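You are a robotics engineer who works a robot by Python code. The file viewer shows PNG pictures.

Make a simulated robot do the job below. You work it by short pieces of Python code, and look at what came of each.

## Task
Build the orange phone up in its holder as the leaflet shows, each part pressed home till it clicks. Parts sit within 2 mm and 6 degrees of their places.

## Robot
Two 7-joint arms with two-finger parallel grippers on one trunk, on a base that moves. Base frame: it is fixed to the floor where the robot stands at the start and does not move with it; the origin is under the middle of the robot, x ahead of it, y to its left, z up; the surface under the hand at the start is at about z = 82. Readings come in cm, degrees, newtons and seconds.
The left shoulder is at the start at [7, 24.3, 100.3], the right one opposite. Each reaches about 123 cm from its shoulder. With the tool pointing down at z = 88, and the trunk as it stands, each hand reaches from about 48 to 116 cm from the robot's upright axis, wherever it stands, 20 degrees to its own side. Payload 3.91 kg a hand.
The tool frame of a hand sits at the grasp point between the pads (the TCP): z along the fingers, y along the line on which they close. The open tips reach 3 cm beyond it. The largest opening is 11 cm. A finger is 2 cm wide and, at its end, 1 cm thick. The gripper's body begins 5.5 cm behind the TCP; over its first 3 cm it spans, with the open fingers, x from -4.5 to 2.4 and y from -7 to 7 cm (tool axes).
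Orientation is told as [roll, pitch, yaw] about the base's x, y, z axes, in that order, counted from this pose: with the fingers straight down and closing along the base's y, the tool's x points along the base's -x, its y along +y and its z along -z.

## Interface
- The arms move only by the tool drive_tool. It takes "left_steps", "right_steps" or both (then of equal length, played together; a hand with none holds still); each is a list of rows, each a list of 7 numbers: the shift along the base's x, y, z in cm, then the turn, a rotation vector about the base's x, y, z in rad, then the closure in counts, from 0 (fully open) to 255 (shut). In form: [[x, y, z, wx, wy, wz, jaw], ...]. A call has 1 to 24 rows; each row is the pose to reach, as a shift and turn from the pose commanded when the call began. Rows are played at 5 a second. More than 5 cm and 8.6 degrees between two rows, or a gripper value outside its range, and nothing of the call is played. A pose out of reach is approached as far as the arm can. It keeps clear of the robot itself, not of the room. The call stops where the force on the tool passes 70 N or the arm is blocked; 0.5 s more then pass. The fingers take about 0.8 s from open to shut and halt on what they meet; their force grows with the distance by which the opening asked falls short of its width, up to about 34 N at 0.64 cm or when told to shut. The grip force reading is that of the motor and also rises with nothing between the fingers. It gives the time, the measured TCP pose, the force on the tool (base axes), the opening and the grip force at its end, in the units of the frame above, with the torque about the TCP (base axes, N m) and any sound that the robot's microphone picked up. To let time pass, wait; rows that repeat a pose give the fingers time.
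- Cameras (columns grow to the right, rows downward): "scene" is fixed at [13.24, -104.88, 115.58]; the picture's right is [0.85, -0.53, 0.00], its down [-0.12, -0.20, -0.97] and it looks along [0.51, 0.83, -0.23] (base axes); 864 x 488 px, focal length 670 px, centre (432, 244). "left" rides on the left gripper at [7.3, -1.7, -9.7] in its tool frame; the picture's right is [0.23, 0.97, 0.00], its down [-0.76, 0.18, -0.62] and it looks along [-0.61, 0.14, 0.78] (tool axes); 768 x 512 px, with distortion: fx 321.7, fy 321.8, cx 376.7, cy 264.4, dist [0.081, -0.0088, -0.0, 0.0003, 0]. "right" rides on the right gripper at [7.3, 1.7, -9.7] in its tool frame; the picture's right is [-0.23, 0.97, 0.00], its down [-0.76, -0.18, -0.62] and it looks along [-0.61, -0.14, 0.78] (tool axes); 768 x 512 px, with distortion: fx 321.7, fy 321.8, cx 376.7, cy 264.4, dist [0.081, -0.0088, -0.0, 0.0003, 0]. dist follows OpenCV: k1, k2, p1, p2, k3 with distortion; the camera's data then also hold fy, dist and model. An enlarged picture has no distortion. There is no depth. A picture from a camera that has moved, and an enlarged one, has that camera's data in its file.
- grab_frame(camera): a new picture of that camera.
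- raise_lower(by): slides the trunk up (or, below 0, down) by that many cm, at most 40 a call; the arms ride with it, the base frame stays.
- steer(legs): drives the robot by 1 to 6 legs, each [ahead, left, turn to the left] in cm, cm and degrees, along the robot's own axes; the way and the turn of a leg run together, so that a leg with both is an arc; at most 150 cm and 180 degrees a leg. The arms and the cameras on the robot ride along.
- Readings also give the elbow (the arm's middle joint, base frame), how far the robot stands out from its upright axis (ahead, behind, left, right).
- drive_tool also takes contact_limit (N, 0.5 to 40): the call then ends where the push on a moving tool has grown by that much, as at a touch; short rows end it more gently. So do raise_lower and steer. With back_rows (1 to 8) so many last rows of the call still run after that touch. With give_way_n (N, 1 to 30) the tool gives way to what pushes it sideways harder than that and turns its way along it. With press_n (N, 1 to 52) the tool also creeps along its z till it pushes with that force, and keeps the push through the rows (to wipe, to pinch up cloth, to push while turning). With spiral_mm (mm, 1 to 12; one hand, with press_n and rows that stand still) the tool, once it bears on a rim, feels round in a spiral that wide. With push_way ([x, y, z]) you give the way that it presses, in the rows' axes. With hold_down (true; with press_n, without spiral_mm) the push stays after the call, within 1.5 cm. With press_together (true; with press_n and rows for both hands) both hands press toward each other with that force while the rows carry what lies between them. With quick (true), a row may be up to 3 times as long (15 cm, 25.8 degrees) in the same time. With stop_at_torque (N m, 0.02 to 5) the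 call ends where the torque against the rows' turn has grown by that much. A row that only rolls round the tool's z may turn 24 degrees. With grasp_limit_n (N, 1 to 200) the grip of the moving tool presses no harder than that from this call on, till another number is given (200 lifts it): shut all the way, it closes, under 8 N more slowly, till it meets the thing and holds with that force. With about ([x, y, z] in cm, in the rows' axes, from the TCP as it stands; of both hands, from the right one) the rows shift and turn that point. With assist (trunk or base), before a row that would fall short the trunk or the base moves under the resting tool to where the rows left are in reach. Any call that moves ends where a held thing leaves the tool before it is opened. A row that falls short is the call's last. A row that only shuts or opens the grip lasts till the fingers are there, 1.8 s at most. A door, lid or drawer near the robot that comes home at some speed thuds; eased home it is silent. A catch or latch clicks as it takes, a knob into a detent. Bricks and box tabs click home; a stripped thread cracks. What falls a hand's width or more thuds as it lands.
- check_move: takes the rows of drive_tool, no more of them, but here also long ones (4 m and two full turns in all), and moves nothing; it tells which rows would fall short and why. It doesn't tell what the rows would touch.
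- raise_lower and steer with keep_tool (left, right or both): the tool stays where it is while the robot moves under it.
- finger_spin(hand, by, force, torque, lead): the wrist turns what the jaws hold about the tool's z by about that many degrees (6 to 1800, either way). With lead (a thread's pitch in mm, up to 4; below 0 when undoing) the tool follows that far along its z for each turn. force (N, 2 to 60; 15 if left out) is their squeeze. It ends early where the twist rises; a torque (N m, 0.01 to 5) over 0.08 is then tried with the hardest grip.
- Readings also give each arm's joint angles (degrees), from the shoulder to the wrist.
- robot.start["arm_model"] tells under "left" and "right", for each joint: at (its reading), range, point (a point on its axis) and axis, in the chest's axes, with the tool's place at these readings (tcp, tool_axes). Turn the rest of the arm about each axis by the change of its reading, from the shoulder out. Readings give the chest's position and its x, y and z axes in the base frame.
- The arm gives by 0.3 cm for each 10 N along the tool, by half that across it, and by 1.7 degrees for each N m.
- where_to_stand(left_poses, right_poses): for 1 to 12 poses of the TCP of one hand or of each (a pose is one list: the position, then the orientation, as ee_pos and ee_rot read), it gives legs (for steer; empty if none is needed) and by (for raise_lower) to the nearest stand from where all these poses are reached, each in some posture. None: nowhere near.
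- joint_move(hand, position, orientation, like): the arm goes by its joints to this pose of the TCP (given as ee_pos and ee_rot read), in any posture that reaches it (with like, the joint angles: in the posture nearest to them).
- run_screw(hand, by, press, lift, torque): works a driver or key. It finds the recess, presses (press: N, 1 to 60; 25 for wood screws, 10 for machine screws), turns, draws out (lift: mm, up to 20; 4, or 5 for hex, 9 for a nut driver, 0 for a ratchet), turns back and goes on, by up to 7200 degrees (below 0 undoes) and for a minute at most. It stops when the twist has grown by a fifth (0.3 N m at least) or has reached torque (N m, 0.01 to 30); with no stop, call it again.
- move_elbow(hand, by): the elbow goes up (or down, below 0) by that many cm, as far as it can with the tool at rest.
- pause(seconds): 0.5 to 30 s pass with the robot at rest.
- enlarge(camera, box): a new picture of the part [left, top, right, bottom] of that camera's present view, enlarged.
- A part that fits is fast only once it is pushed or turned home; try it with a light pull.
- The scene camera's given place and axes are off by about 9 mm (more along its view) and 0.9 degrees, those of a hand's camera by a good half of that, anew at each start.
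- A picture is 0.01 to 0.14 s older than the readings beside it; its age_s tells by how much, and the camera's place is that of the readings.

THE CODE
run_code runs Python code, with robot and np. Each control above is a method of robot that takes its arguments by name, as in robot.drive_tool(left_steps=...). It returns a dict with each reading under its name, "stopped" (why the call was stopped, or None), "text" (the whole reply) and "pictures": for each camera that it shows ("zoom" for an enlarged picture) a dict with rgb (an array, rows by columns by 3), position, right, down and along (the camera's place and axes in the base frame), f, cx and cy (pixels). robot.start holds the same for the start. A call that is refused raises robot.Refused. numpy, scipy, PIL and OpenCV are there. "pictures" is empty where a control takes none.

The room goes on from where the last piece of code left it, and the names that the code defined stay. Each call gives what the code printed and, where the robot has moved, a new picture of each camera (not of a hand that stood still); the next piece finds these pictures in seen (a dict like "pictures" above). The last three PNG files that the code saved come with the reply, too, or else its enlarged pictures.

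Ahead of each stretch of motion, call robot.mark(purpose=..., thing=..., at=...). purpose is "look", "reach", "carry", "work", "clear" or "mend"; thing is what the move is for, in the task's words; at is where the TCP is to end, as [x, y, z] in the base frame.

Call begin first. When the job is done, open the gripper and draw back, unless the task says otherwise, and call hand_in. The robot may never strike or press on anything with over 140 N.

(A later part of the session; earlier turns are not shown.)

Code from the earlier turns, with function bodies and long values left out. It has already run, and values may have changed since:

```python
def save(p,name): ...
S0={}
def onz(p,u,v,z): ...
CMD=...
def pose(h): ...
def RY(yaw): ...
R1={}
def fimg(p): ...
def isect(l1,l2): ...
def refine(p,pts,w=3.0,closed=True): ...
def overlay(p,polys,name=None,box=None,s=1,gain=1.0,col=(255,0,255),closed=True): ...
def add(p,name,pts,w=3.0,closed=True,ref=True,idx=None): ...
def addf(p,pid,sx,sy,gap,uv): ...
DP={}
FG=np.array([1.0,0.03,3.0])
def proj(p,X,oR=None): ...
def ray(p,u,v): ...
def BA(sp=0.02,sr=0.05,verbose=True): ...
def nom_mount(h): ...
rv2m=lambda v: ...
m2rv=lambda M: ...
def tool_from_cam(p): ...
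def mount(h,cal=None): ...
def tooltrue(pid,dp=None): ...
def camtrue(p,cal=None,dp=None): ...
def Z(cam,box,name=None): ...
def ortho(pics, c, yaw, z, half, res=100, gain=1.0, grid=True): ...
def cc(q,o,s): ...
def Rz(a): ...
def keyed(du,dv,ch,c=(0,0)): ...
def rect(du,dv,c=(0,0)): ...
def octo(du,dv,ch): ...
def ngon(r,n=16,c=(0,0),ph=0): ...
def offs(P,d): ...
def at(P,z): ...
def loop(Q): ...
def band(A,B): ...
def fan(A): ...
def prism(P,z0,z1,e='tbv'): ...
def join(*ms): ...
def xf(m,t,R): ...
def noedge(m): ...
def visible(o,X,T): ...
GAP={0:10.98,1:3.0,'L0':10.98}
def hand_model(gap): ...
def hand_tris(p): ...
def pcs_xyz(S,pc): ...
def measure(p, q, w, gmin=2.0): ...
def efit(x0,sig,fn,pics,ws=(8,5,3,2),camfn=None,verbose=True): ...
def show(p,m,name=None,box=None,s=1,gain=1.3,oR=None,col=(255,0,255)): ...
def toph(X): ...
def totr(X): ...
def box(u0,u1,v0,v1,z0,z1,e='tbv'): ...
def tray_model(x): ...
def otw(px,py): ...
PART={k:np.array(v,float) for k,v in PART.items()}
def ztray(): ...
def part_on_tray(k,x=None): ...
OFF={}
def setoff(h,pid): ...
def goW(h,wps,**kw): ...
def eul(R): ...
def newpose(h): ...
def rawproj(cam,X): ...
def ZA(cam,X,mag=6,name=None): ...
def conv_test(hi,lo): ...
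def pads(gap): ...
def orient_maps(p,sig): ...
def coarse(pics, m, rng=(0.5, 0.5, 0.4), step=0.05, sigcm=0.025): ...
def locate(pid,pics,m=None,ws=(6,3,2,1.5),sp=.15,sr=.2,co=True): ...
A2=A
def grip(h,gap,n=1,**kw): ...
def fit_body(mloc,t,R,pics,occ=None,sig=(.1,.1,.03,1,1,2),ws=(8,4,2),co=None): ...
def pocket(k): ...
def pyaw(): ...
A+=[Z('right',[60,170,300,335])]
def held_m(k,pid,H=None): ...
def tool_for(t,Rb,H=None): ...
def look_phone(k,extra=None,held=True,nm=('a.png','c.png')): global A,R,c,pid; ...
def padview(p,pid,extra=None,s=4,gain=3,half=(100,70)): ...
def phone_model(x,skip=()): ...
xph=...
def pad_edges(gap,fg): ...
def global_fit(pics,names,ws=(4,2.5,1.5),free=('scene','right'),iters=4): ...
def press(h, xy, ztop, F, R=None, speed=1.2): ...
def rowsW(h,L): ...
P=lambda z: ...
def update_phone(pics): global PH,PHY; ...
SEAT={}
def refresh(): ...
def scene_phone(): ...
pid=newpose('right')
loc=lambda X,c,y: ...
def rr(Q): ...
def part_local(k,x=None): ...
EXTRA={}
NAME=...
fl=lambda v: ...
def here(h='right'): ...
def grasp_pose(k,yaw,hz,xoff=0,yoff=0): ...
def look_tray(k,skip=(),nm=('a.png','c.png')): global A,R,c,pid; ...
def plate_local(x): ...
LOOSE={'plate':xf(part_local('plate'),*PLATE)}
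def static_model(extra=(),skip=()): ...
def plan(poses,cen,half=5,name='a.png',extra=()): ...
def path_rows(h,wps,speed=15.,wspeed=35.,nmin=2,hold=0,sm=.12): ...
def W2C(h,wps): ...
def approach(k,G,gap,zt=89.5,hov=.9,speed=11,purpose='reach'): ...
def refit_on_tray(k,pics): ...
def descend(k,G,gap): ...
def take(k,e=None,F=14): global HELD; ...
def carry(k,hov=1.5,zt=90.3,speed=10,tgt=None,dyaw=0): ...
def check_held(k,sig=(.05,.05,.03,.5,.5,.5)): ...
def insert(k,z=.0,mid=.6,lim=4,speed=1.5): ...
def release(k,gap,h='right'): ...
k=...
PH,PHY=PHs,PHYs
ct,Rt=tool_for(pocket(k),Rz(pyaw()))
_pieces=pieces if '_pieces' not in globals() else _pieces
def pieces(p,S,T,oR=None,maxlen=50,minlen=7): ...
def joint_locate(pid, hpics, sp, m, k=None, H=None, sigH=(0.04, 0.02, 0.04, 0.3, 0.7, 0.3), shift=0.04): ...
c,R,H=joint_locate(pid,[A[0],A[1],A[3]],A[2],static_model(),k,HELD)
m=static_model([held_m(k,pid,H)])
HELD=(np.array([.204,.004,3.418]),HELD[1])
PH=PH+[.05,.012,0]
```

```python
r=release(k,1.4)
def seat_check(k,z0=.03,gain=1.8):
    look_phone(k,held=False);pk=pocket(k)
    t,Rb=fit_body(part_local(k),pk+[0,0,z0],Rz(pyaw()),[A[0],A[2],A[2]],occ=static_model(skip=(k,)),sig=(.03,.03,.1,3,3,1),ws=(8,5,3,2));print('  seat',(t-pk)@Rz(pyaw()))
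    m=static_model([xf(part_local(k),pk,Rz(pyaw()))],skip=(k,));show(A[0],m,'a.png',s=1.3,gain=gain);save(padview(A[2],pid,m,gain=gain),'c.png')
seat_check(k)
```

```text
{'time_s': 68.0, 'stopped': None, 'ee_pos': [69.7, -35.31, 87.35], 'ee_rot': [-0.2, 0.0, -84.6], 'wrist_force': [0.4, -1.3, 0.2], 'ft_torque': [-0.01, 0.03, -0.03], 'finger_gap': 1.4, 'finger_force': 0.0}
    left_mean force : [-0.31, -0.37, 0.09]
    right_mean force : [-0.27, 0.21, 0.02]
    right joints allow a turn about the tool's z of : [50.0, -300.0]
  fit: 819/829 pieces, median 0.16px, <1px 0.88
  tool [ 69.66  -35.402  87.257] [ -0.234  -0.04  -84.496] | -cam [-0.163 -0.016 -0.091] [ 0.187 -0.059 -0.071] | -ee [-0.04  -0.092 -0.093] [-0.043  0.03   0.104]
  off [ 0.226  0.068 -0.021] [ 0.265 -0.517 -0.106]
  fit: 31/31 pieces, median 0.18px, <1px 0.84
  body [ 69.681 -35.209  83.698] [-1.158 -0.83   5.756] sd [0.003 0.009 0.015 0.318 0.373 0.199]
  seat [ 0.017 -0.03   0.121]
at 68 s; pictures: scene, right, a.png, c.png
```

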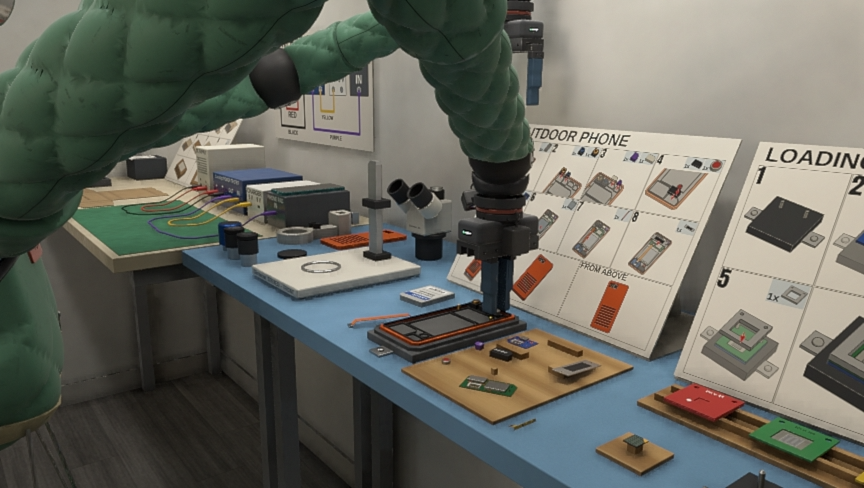

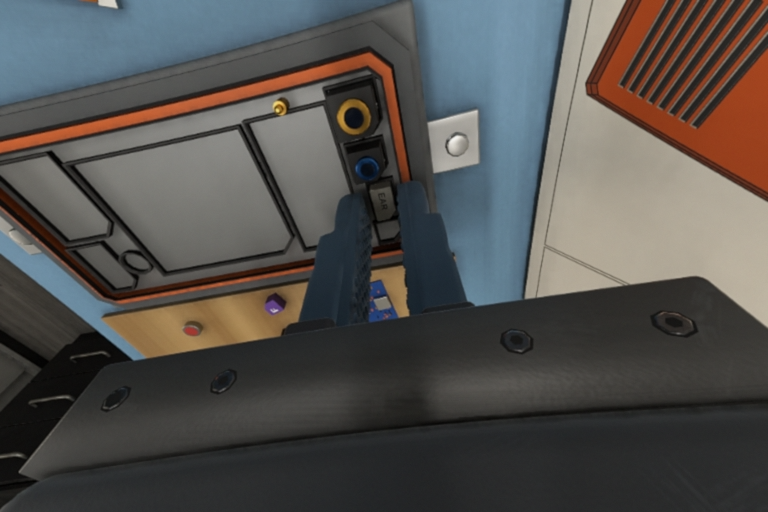

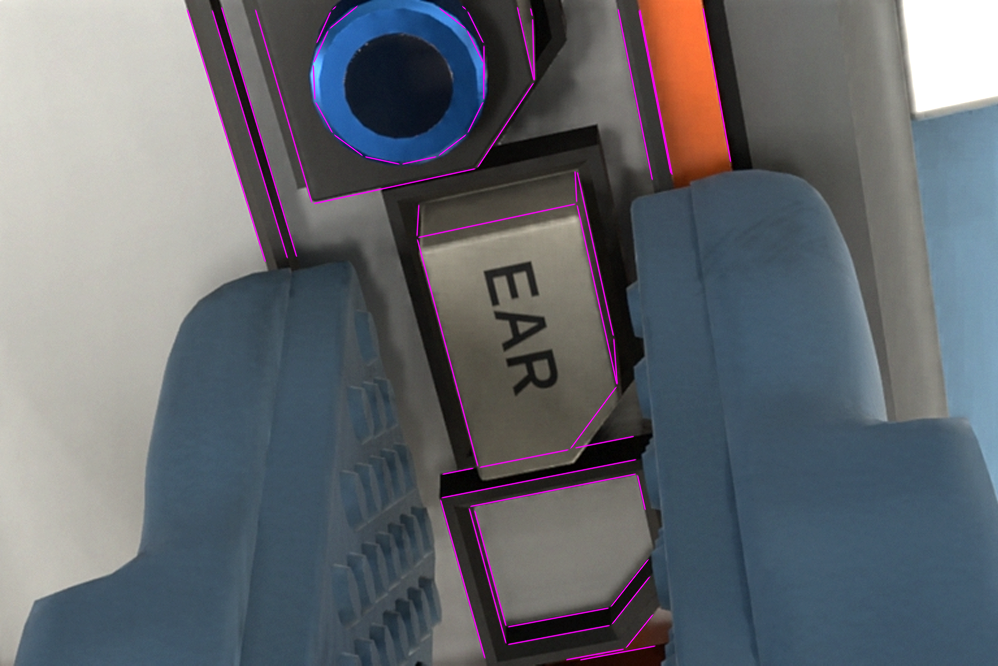

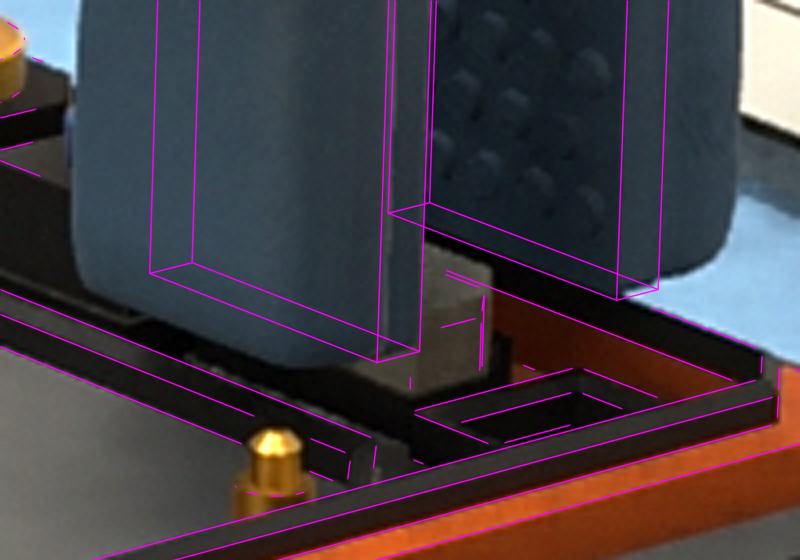

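```python
def phw(u,v,z=0): return PH+[0,0,xph[61]]+Rz(pyaw())@[u,v,z]
def tip_press(k,u,v,ztop,F=8,zup=1.3,R=None,h='right'):
    X=phw(u,v,3);robot.mark(purpose='work',thing=NAME[k],at=fl(X+[0,0,ztop]))
    p=here(h)
    r=goW(h,[([p[0],p[1],X[2]+zup],None,None,2.5),(X+[0,0,zup],R,0,2)],hold=2)
    r=goW(h,[(X+[0,0,ztop-.036*F],None,None,1.5)],hold=2,contact_limit=F+4)
    return r
r=tip_press(k,7.2,-1.4,.6)
look_phone(k,held=False);print('tip',toph(c)-[0,0,3+xph[61]])
```

```text
{'time_s': 69.8, 'stopped': None, 'ee_pos': [69.51, -35.32, 87.87], 'ee_rot': [0.1, 0.0, -84.6], 'wrist_force': [0.6, -0.1, 0.7], 'ft_torque': [0.0, -0.01, 0.01], 'finger_gap': 0.0, 'finger_force': 19.1}
    left_mean force : [0.1, 0.38, -0.09]
    right_mean force : [0.53, 0.16, -0.4]
    right joints allow a turn about the tool's z of : [50.0, -300.0]
{'time_s': 71.6, 'stopped': None, 'ee_pos': [69.45, -35.36, 87.2], 'ee_rot': [0.0, -0.1, -84.6], 'wrist_force': [-3.6, -1.9, 7.0], 'ft_torque': [-0.07, 0.11, 0.01], 'finger_gap': 0.0, 'finger_force': 19.2}
    left_mean force : [0.23, 0.14, 0.02]
    right_mean force : [-3.38, -2.7, 7.36]
    right joints allow a turn about the tool's z of : [50.0, -300.0]
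    heard : snap
  fit: 732/732 pieces, median 0.13px, <1px 0.90
  tool [ 69.279 -35.405  87.181] [ -0.027  -0.266 -84.513] | -cam [-0.159 -0.062 -0.101] [-0.024  0.011  0.033] | -ee [-0.171 -0.045 -0.019] [-0.167  0.011  0.087]
  off [ 0.251  0.008 -0.312] [ 0.47  -0.288 -0.088]
tip [ 7.181 -1.334  0.603]
at 72 s; pictures: scene, right, a.png, c.png
```

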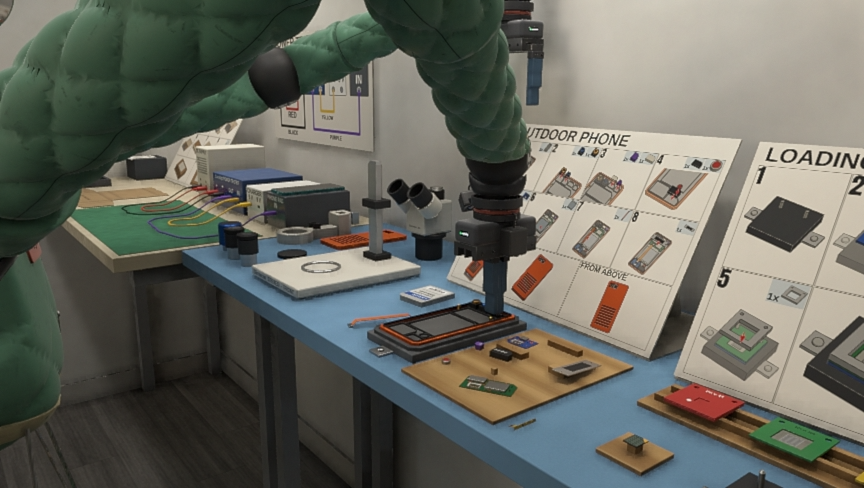

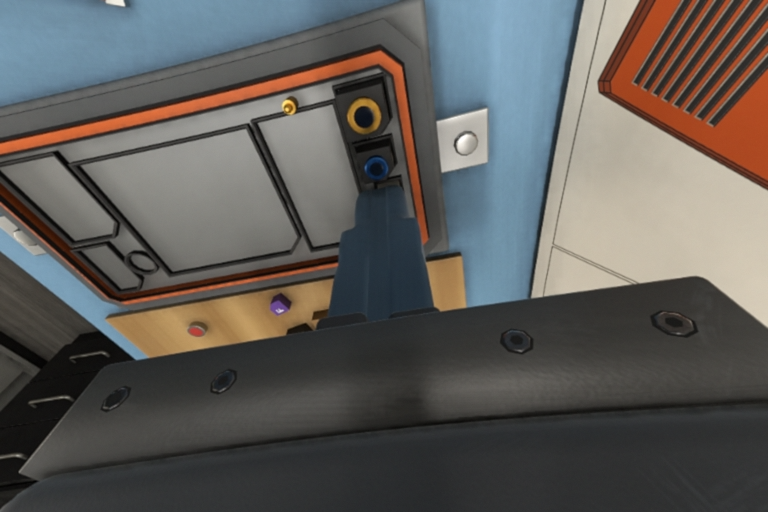

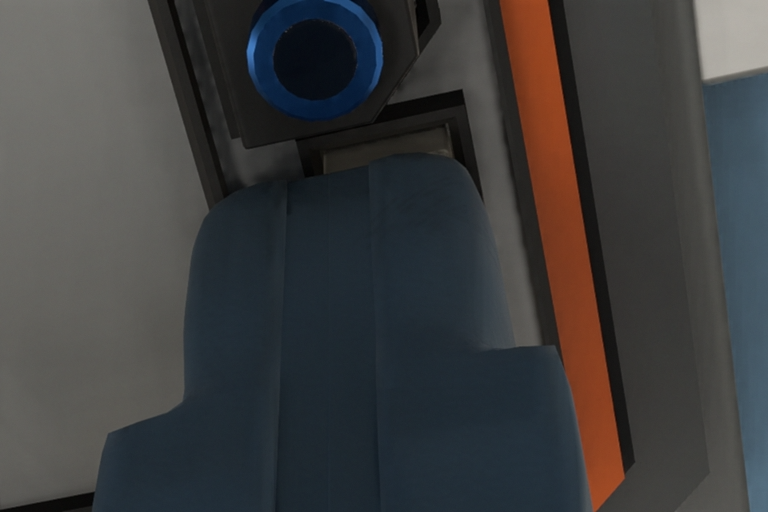

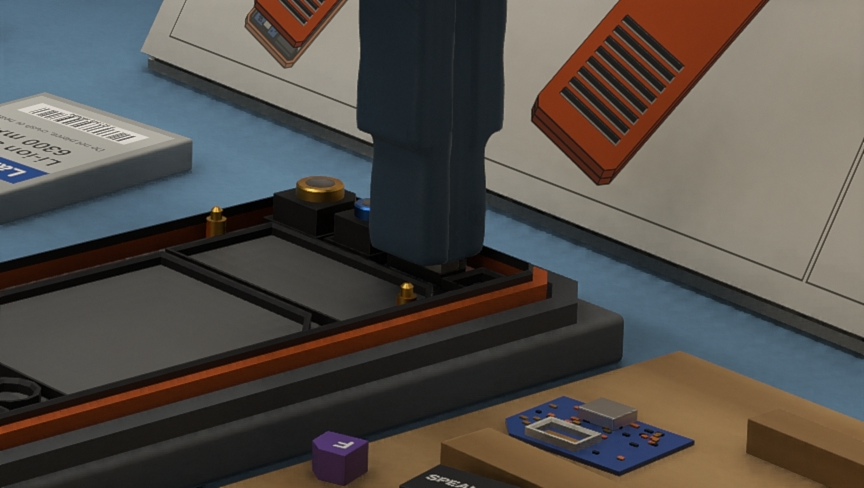

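```python
SEAT['ear']=.01;refresh()
OFF['right']=(np.array([.22,.04,-.01]),OFF['right'][1])
ZT=ztray()-.6
b=onz(S0['h1'],316,441,ZT);print(toph(b))
for z in (.9,1,1.1,1.2,1.3): print(z,proj(S0['h1'],b+[0,0,z]))
b2=onz(S0['h2'],641,299,ZT);print(toph(b2))
hb=toph(b)
LOOSE['holder']=noedge(xf(box(hb[0],toph(b2)[0],hb[1],-hb[1],0,1.2),np.array([PH[0],PH[1],ZT]),Rz(PHY)))
HOLDER=xf(box(hb[0],toph(b2)[0],hb[1],-hb[1],0,1.2),np.array([PH[0],PH[1],ZT]),Rz(PHY))
k='F';G=grasp_pose(k,PART[k][2]-270,3.53,xoff=-.2);plan([(*G,1.7)],G[0],extra=[HOLDER]);print(G[0],ZT+1.2)
show(A2[3],HOLDER,'b.png')
```

```text
[-9.168 -4.707 -1.871]
0.9 [316.01  399.438]
1 [316.011 394.807]
1.1 [316.012 390.173]
1.2 [316.013 385.537]
1.3 [316.015 380.898]
[10.333 -4.702 -1.871]
[ 62.129 -42.125  85.983] 83.05282090719304
at 72 s; pictures: a.png, b.png
```

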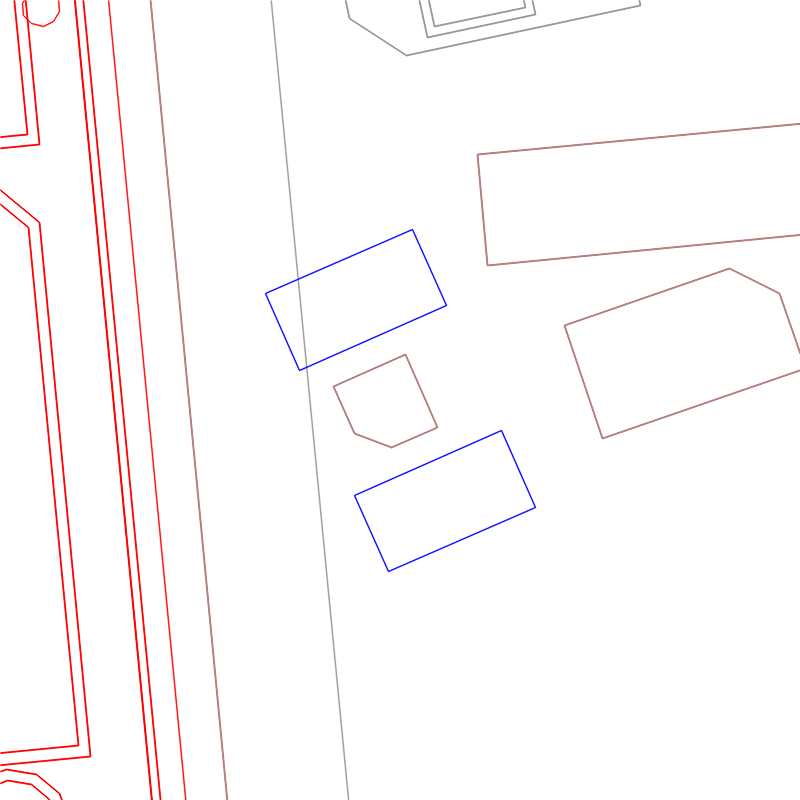

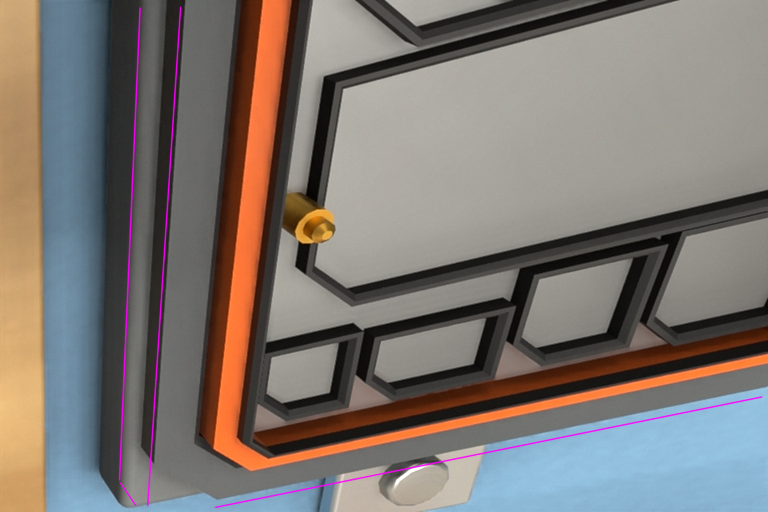

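```python
del LOOSE['holder'];ZT=ztray()-.4
approach(k,G,1.7,zt=89.3,speed=8)
if efit.q>.7:
    e=descend(k,G,1.7)
    if np.abs(e).max()<.15: take(k,None if abs(e[2])<.035 else e*[1,1,.7])
```

```text
{'time_s': 74.7, 'stopped': None, 'ee_pos': [62.26, -42.11, 86.97], 'ee_rot': [0.2, 0.3, -66.4], 'wrist_force': [-0.7, -0.1, 0.5], 'ft_torque': [0.0, 0.0, -0.04], 'finger_gap': 1.49, 'finger_force': 0.0}
    right joints allow a turn about the tool's z of : [80.0, -280.0]
  fit: 549/552 pieces, median 0.22px, <1px 0.86
  tool [ 62.183 -42.151  86.905] [  0.237   0.396 -66.463] | -cam [-0.103 -0.026 -0.065] [ 0.21   0.042 -0.047] | -ee [-0.077 -0.041 -0.065] [ 0.103  0.005 -0.063]
  off [ 0.165  0.066 -0.033] [ 0.011 -0.232  0.283]
{'time_s': 76.2, 'stopped': None, 'ee_pos': [62.31, -42.08, 86.14], 'ee_rot': [-0.2, 0.0, -66.1], 'wrist_force': [0.1, -0.1, 0.3], 'ft_torque': [0.0, -0.02, 0.0], 'finger_gap': 1.49, 'finger_force': 0.2}
    left_mean force : [-0.18, 0.01, 0.17]
    right_mean force : [0.12, -0.13, -0.19]
    right joints allow a turn about the tool's z of : [80.0, -280.0]
  fit: 552/561 pieces, median 0.22px, <1px 0.86
  tool [ 62.142 -42.108  86.016] [ -0.198   0.159 -65.958] | -cam [-0.186 -0.069 -0.107] [ 0.2    0.032 -0.038] | -ee [-0.168 -0.028 -0.124] [0.146 0.062 0.142]
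  off [ 0.153  0.049 -0.065] [-0.053 -0.477  0.149]
  err [-0.013 -0.017 -0.033]
{'time_s': 77.3, 'stopped': None, 'ee_pos': [62.26, -42.1, 86.1], 'ee_rot': [-0.1, -0.1, -66.1], 'wrist_force': [0.3, 0.6, 0.4], 'ft_torque': [0.0, -0.02, -0.01], 'finger_gap': 0.9, 'finger_force': 20.8}
    left_mean force : [-0.09, -0.01, 0.02]
    right_mean force : [0.18, -0.11, 0.17]
    right joints allow a turn about the tool's z of : [80.0, -280.0]
  fit: 487/491 pieces, median 0.18px, <1px 0.88
  tool [ 62.091 -42.121  85.977] [ -0.015  -0.065 -65.946] | -cam [-0.202  0.002 -0.087] [ 0.107  0.056 -0.084] | -ee [-0.169 -0.021 -0.123] [ 0.067 -0.064  0.154]
  off [ 0.203  0.062 -0.026] [ 0.077 -0.219  0.137]
  fit: 12/12 pieces, median 0.26px, <1px 0.92
  body [ 62.015 -41.979  82.453] [  -0.      -0.    -156.285] sd [0.005 0.004 0.001 0.01  0.01  0.618]
  held [ 0.165 -0.01   3.524]
at 77 s; pictures: scene, right, c.png, a.png
```

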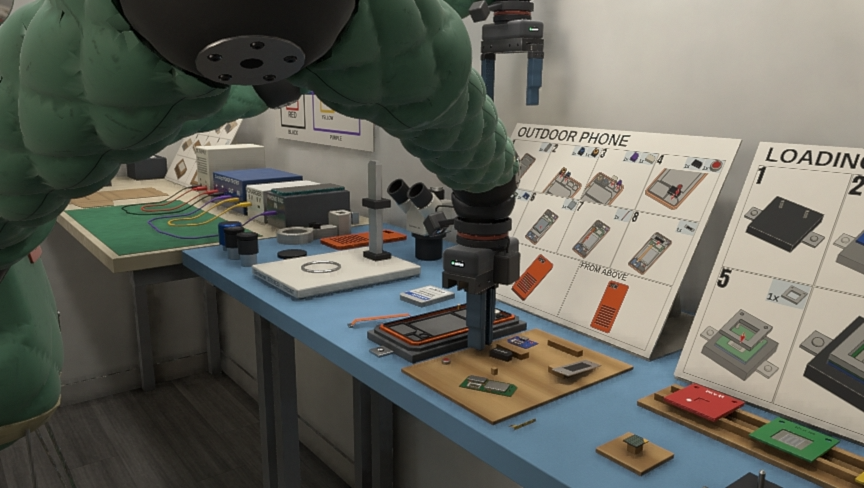

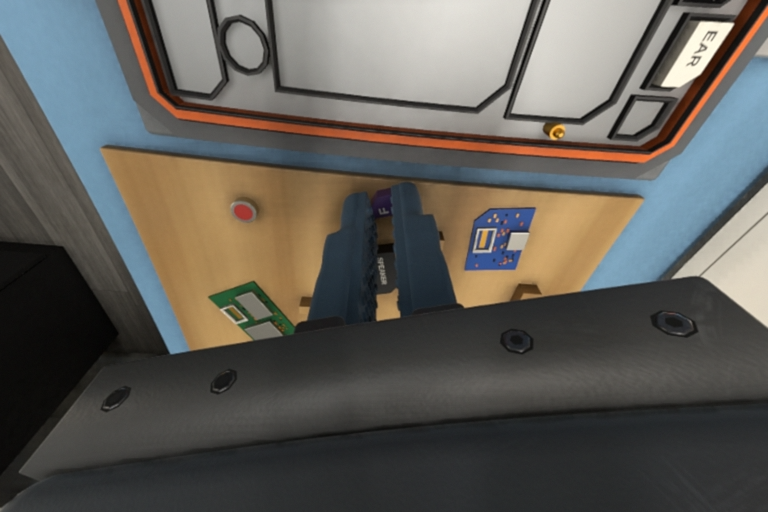

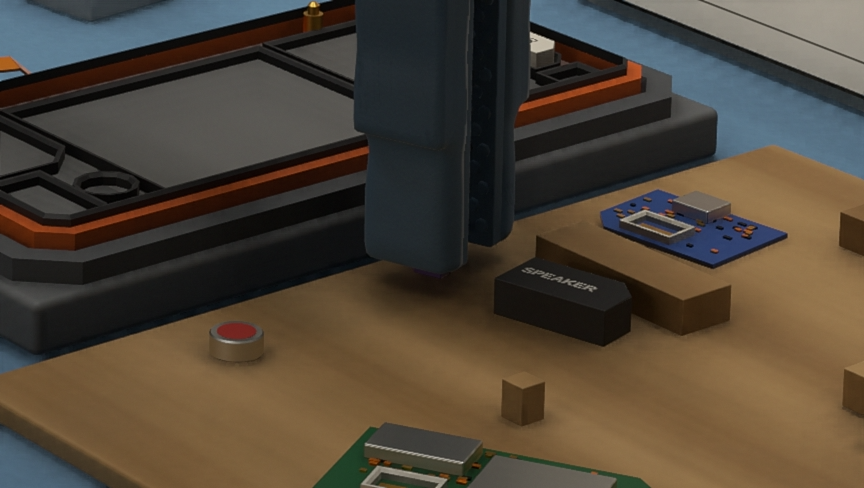

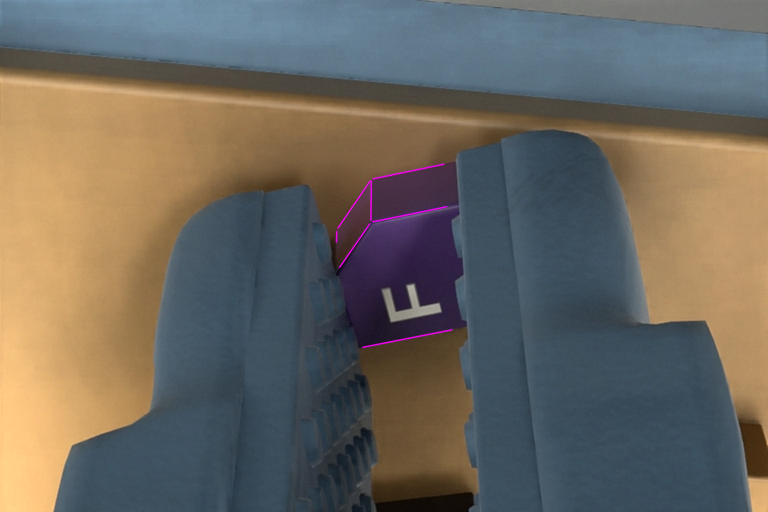

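```python
_pr=path_rows
def path_rows(h,wps,*a,**kw):
    rows=_pr(h,wps,*a,**kw);j=CMD[h]['jaw'];jf=rows[-1,6]
    for r_ in rows:
        if abs(r_[6]-jf)<14 and abs(r_[6]-CMD[h]['jaw'])>=min(14,abs(jf-CMD[h]['jaw'])*.5): j=jf
        elif abs(r_[6]-j)>=10: j=r_[6]
        r_[6]=j
    return rows
def hover_check(k,gain=1.7,**kw):
    global c,R,H
    look_phone(k);c,R,H=joint_locate(pid,[A[0],A[1],A[3]],A[2],static_model(),k,HELD,**kw);setoff('right',pid)
    m=static_model([held_m(k,pid,H)]);show(A[0],m,'a.png',s=1.3,gain=gain);save(padview(A[2],pid,m,gain=gain),'c.png')
    print((c+R@H[0]-pocket(k))@Rz(pyaw()))
HELD=(HELD[0],RY(90).T)
carry(k,hov=1.3,zt=90);hover_check(k)
```

```text
{'time_s': 84.0, 'stopped': None, 'ee_pos': [69.77, -36.65, 88.56], 'ee_rot': [-0.4, -0.4, 95.1], 'wrist_force': [-0.6, -0.1, -0.4], 'ft_torque': [0.01, 0.03, 0.01], 'finger_gap': 0.9, 'finger_force': 21.6}
    left_mean force : [0.15, -0.23, -0.03]
    right_mean force : [0.36, -0.38, -0.32]
    right joints allow a turn about the tool's z of : [240.0, -120.0]
  fit: 695/709 pieces, median 0.16px, <1px 0.95
  tool [ 69.67  -36.723  88.411] [-0.496 -0.486 95.215] | -cam [-0.18  -0.242 -0.225] [-0.065 -0.026 -0.124] | -ee [-0.1   -0.073 -0.149] [ 0.094 -0.088  0.114]
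  off [ 0.237  0.024 -0.036] [-0.455  0.229  0.442]
  part-pocket (phone axes) [-0.     0.071  1.309]
  fit: 1058/1063 pieces, median 0.19px, <1px 0.95
  joint: tool [ 69.669 -36.723  88.413] [-0.504 -0.481 95.211] d [-0.001 -0.001  0.003] shift [0.016 0.001]
  in hand [ 0.176 -0.004  3.508] [-0.03   0.498  0.046] sd [0.007 0.006 0.011 0.279 0.447 0.267]
  off [ 0.238  0.025 -0.039] [-0.451  0.237  0.445]
[-0.006  0.059  1.326]
at 84 s; pictures: scene, right, a.png, c.png
```

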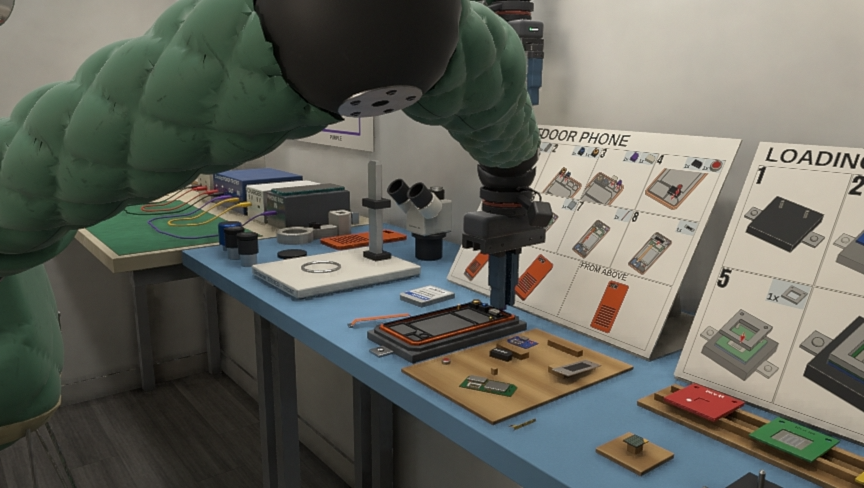

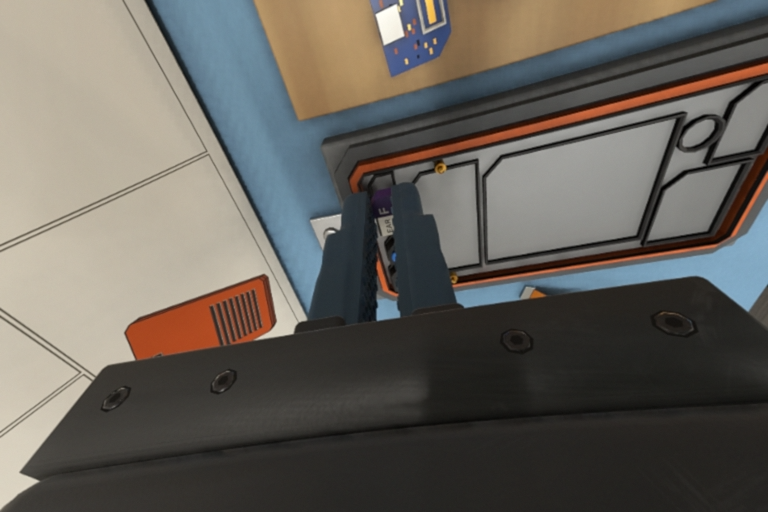

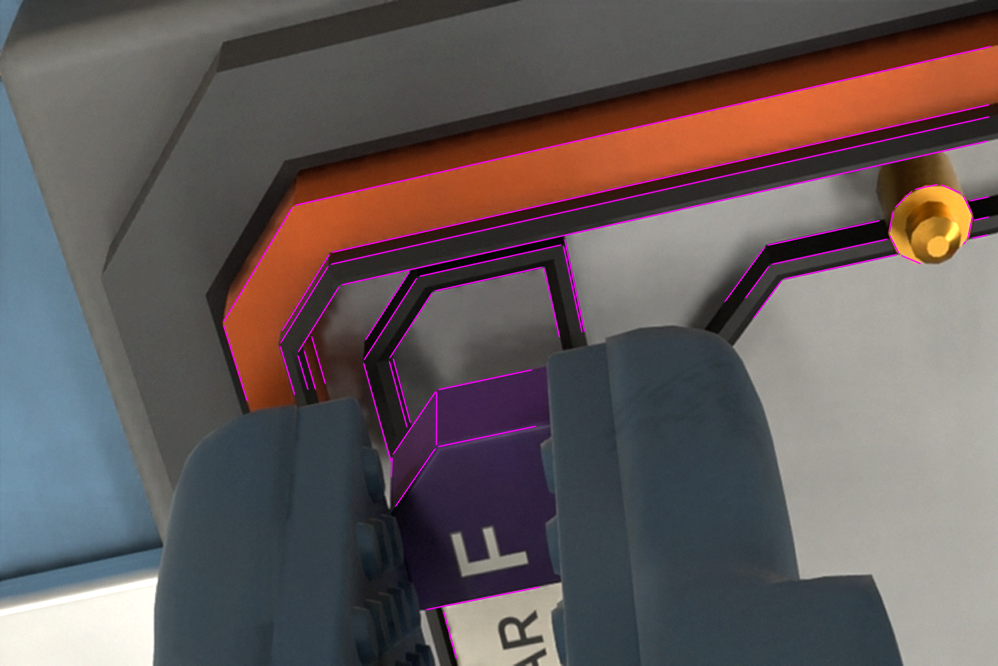

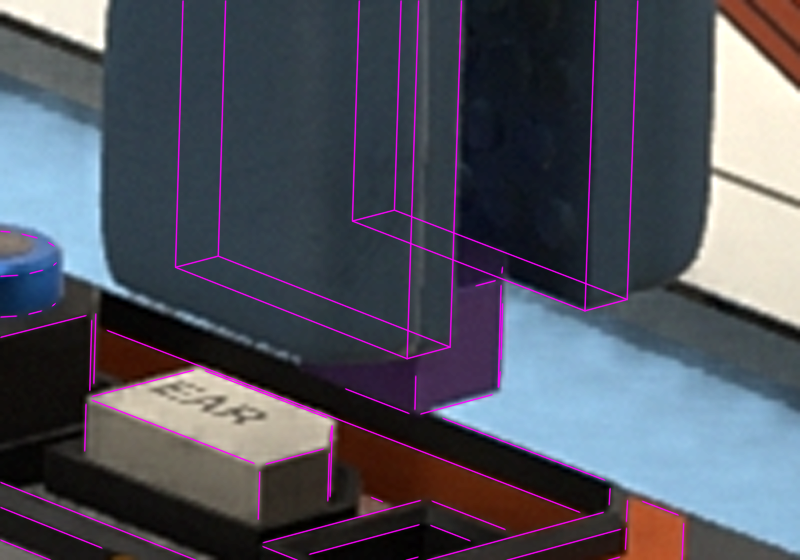

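```python
HELD=(H[0],HELD[1])
r=insert(k,z=.15,mid=.7,lim=2.5)
e=(c+R@HELD[0]-pocket(k))
if e[2]<.22 and np.abs(e[:2]).max()<.06:
    r=release(k,1.5)
    seat_check(k,z0=.12)
```

```text
{'time_s': 86.0, 'stopped': None, 'ee_pos': [69.97, -36.73, 87.31], 'ee_rot': [-0.1, -0.2, 95.6], 'wrist_force': [-0.1, 0.8, 0.6], 'ft_torque': [0.03, 0.0, 0.0], 'finger_gap': 0.9, 'finger_force': 21.5}
    left_mean force : [0.09, -0.05, 0.2]
    right_mean force : [-0.35, 0.36, 0.88]
    right joints allow a turn about the tool's z of : [230.0, -120.0]
  fit: 568/573 pieces, median 0.14px, <1px 0.96
  tool [ 69.738 -36.791  87.238] [-0.1   -0.25  95.701] | -cam [-0.176 -0.03  -0.073] [-0.045 -0.016 -0.136] | -ee [-0.232 -0.061 -0.072] [0.05  0.005 0.101]
  off [ 0.208  0.067 -0.04 ] [-0.71   0.311  0.263]
  part-pocket (phone axes) [ 0.032 -0.029  0.151]
{'time_s': 86.6, 'stopped': None, 'ee_pos': [69.85, -36.52, 87.26], 'ee_rot': [-0.1, 0.3, 95.6], 'wrist_force': [-1.2, 1.1, 2.6], 'ft_torque': [-0.01, 0.02, -0.01], 'finger_gap': 1.54, 'finger_force': 0.0}
    left_mean force : [0.17, -0.07, 0.01]
    right_mean force : [-0.69, -0.03, 1.9]
    right joints allow a turn about the tool's z of : [230.0, -120.0]
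  fit: 679/688 pieces, median 0.17px, <1px 0.95
  tool [ 69.701 -36.685  87.238] [-0.157  0.402 95.711] | -cam [-0.111 -0.046 -0.119] [-0.117 -0.112 -0.017] | -ee [-0.149 -0.165 -0.022] [-0.096 -0.067  0.112]
  off [ 0.245 -0.039 -0.041] [-0.067  0.434  0.25 ]
  fit: 30/31 pieces, median 0.57px, <1px 0.68
  body [ 69.731 -36.922  83.716] [-0.457  0.822  5.59 ] sd [0.005 0.011 0.016 0.445 0.455 0.327]
  seat [0.002 0.001 0.138]
at 87 s; pictures: scene, right, a.png, c.png
```

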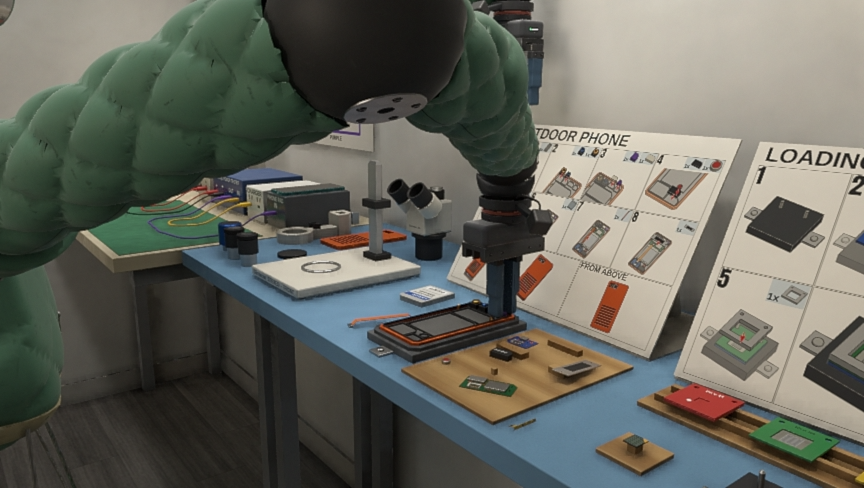

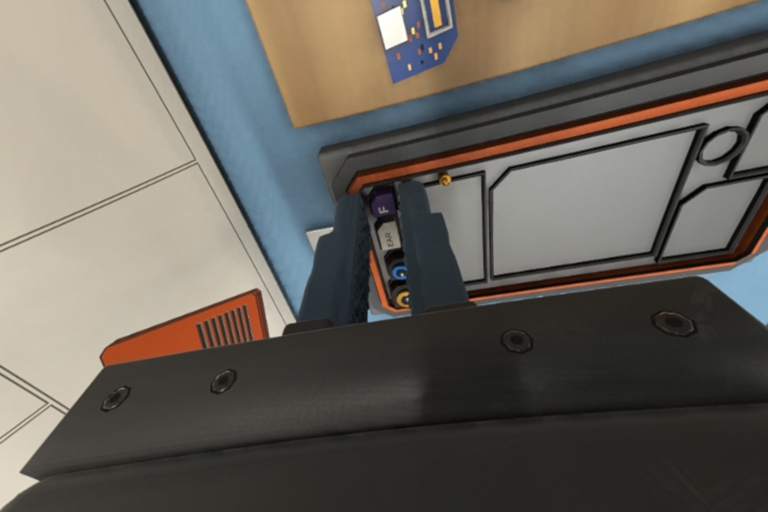

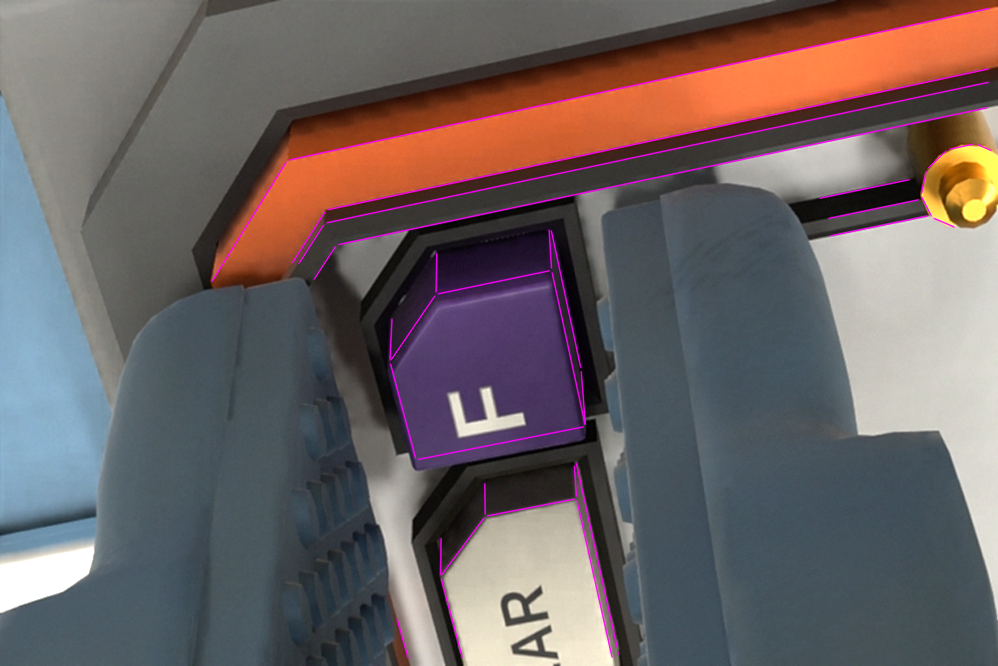

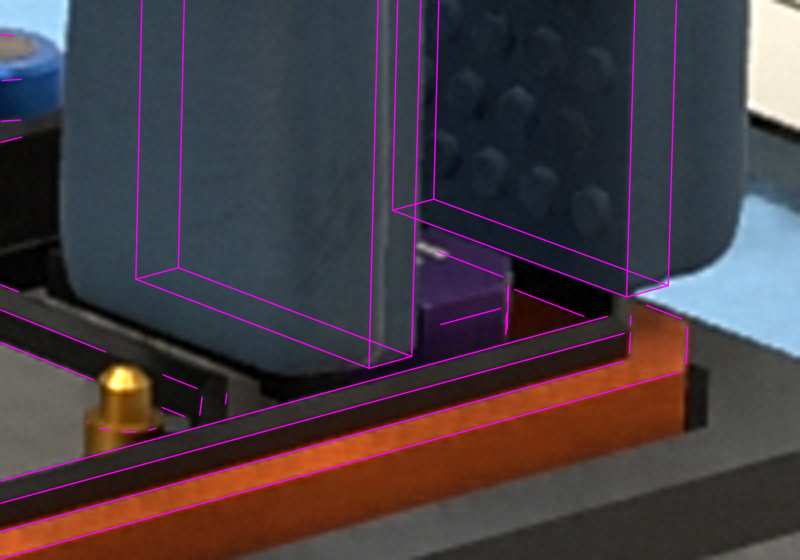

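```python
OFF['right']=(OFF['right'][0]+[0,.05,.04],OFF['right'][1])
r=tip_press(k,7.35,-2.7,.7,zup=1.4)
look_phone(k,held=False);print('tip',toph(c)-[0,0,3+xph[61]])
SEAT['F']=.01;refresh()
Gm=grasp_pose('mot',95.5,3.3,0);plan([(*Gm,1.9)],Gm[0],name='a.png')
Gs=grasp_pose('spk',PART['spk'][2],3.62,xoff=.5);plan([(*Gs,3.4)],Gs[0],name='b.png')
plan([(pocket('mot')+[0,0,3.3],RY(95.5),1.6),(pocket('spk')+RY(5.5)@[.5,0,-3.65],RY(5.5),3.3)],pocket('mot'),name='c.png')
```

```text
{'time_s': 87.9, 'stopped': None, 'ee_pos': [69.7, -36.65, 87.93], 'ee_rot': [0.0, 0.4, 95.7], 'wrist_force': [-0.2, 0.1, -0.4], 'ft_torque': [0.03, 0.02, 0.0], 'finger_gap': 0.0, 'finger_force': 6.3}
    left_mean force : [0.5, 0.47, 0.16]
    right_mean force : [-0.18, 0.22, 0.48]
    right joints allow a turn about the tool's z of : [240.0, -120.0]
{'time_s': 89.7, 'stopped': None, 'ee_pos': [69.78, -36.73, 87.28], 'ee_rot': [-0.2, 0.2, 95.7], 'wrist_force': [1.4, -0.2, 7.5], 'ft_torque': [-0.02, -0.04, 0.0], 'finger_gap': 0.0, 'finger_force': 6.5}
    left_mean force : [0.16, -0.09, -0.19]
    right_mean force : [0.44, -0.98, 7.19]
    right joints allow a turn about the tool's z of : [230.0, -120.0]
    heard : snap
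  fit: 617/626 pieces, median 0.15px, <1px 0.95
  tool [ 69.594 -36.731  87.281] [-0.211  0.299 95.693] | -cam [-0.134 -0.081 -0.09 ] [-0.013  0.01   0.031] | -ee [-0.186 -0.001  0.001] [-0.097 -0.021 -0.007]
  off [ 0.229 -0.003 -0.292] [-0.175  0.477  0.268]
tip [ 7.368 -2.684  0.703]
at 90 s; pictures: scene, right, a.png, b.png, c.png
```

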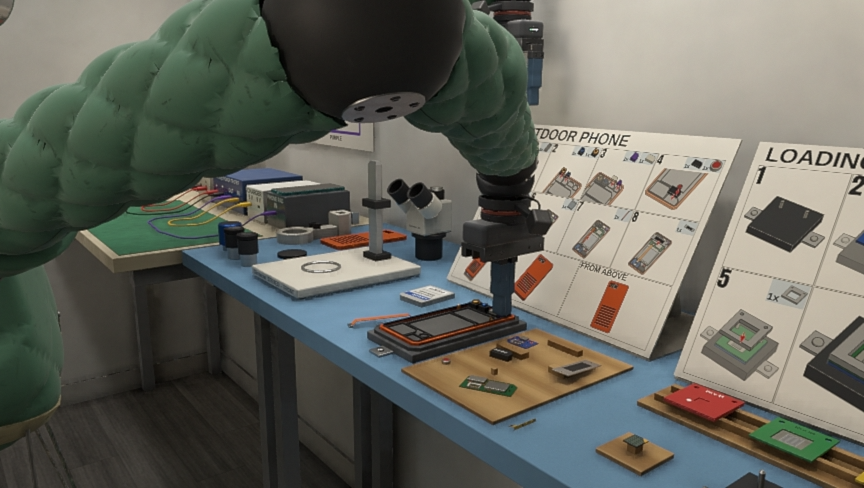

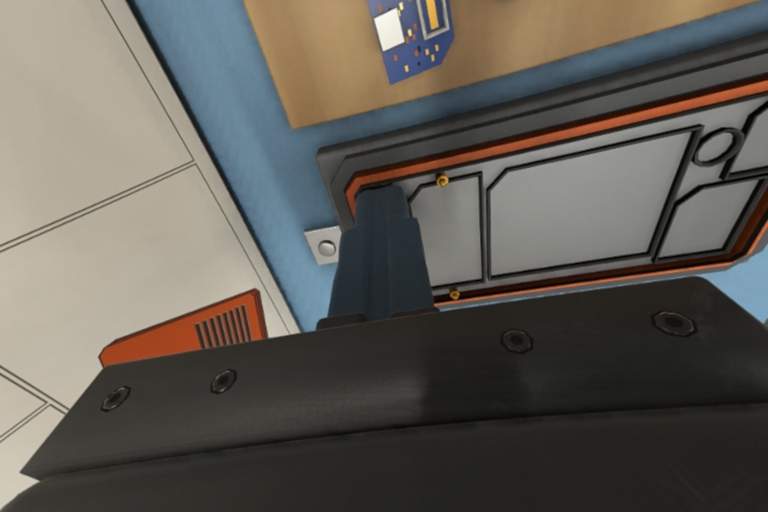

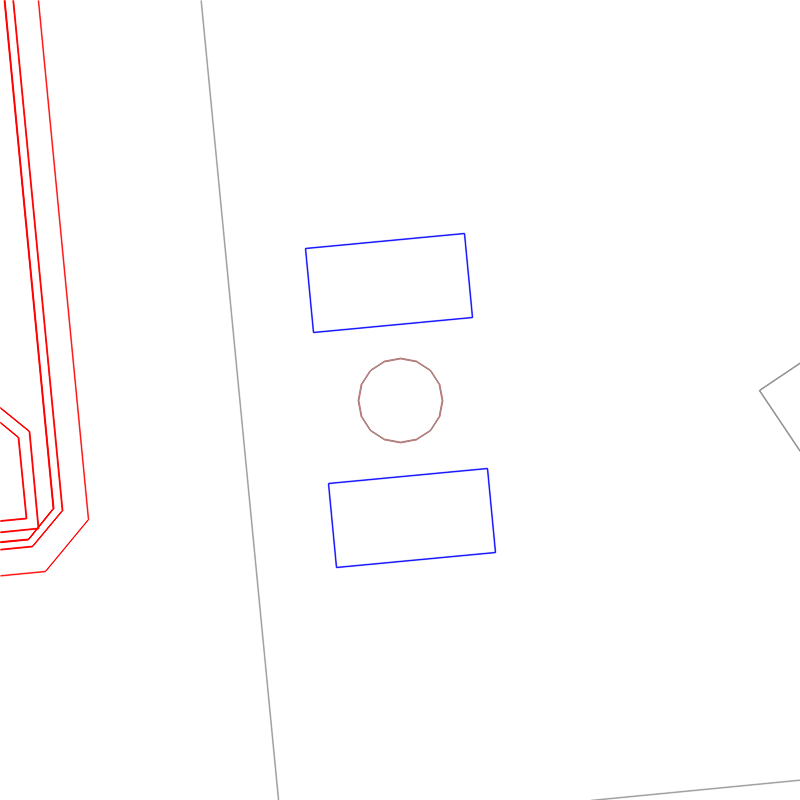

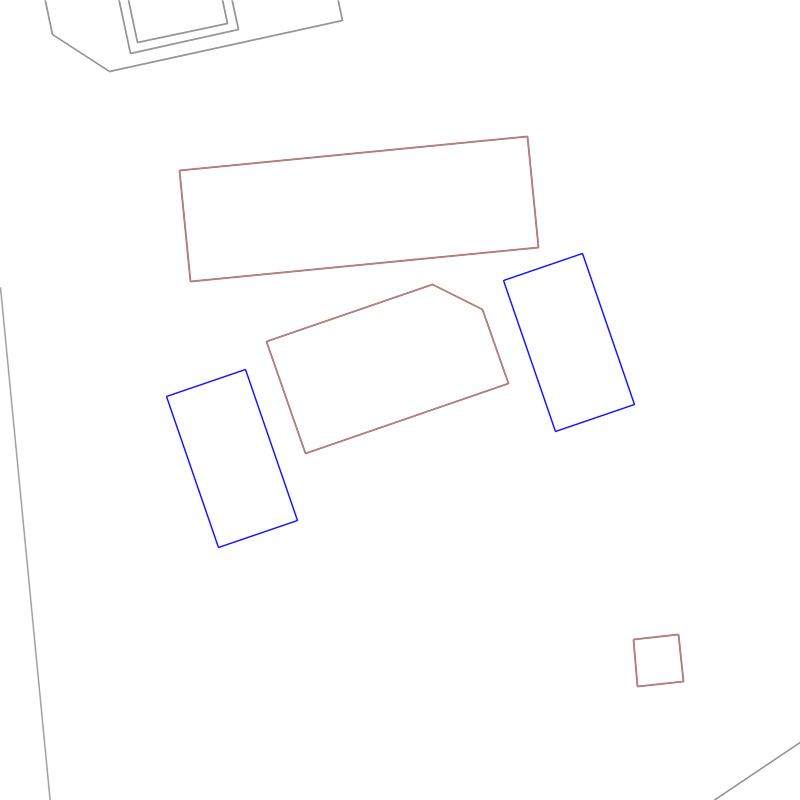

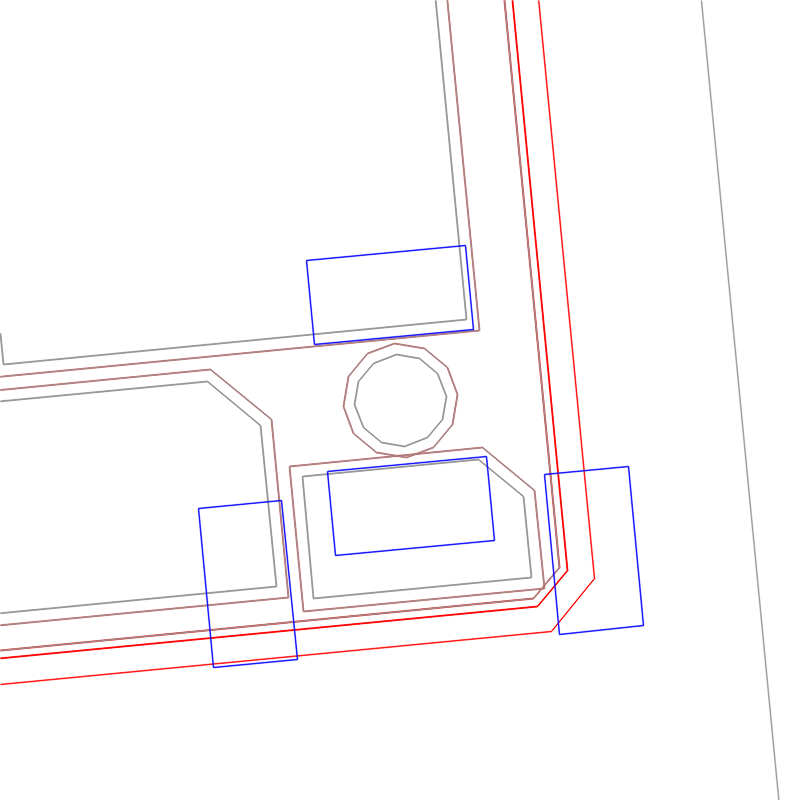

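```python
OFF['right']=(np.array([.22,.03,-.01]),OFF['right'][1])
k='mot';G=Gm;PART[k][6]=.45
approach(k,G,1.9,zt=89.3,speed=10)
occ=noedge(static_model(skip=(k,)))
def mot_local(x):
    m=prism(ngon(x[3]/2,20),0,x[6]-.03,'tb');return np.concatenate([m[0],loop(at(ngon(x[4]/2,16),x[6]))]),m[1]
EXTRA['mot']=mot_local;PART[k][4]=.76
PART[k],sd=efit(PART[k],[.05,.05,.01,.03,.05,.01,.05],lambda x:join(part_on_tray(k,x),occ),[A[0],A[2],S0['t2'],R1['b']],ws=(6,4,2));print(PART[k],sd)
m=static_model();show(A[0],m,'a.png');save(padview(A[2],pid,m,gain=1.5,half=(100,90)),'c.png')
```

```text
{'time_s': 93.2, 'stopped': None, 'ee_pos': [56.29, -43.52, 86.69], 'ee_rot': [0.2, -0.2, 95.8], 'wrist_force': [0.4, 0.4, 0.2], 'ft_torque': [0.0, 0.02, -0.01], 'finger_gap': 1.9, 'finger_force': 0.1}
    right joints allow a turn about the tool's z of : [220.0, -120.0]
  fit: 236/237 pieces, median 0.37px, <1px 0.84
  tool [ 56.112 -43.603  86.664] [ 0.295 -0.275 95.827] | -cam [-0.202 -0.094 -0.018] [ 0.043  0.087 -0.008] | -ee [-0.178 -0.083 -0.026] [0.065 0.102 0.027]
  off [ 0.17   0.045 -0.021] [-0.42   0.156 -0.058]
  fit: 124/124 pieces, median 0.37px, <1px 0.73
[ 56.051 -43.576  -0.059   1.074   0.809   0.      0.46 ] [0.002 0.004 0.01  0.005 0.004 0.01  0.008]
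at 93 s; pictures: scene, right, a.png, c.png
```

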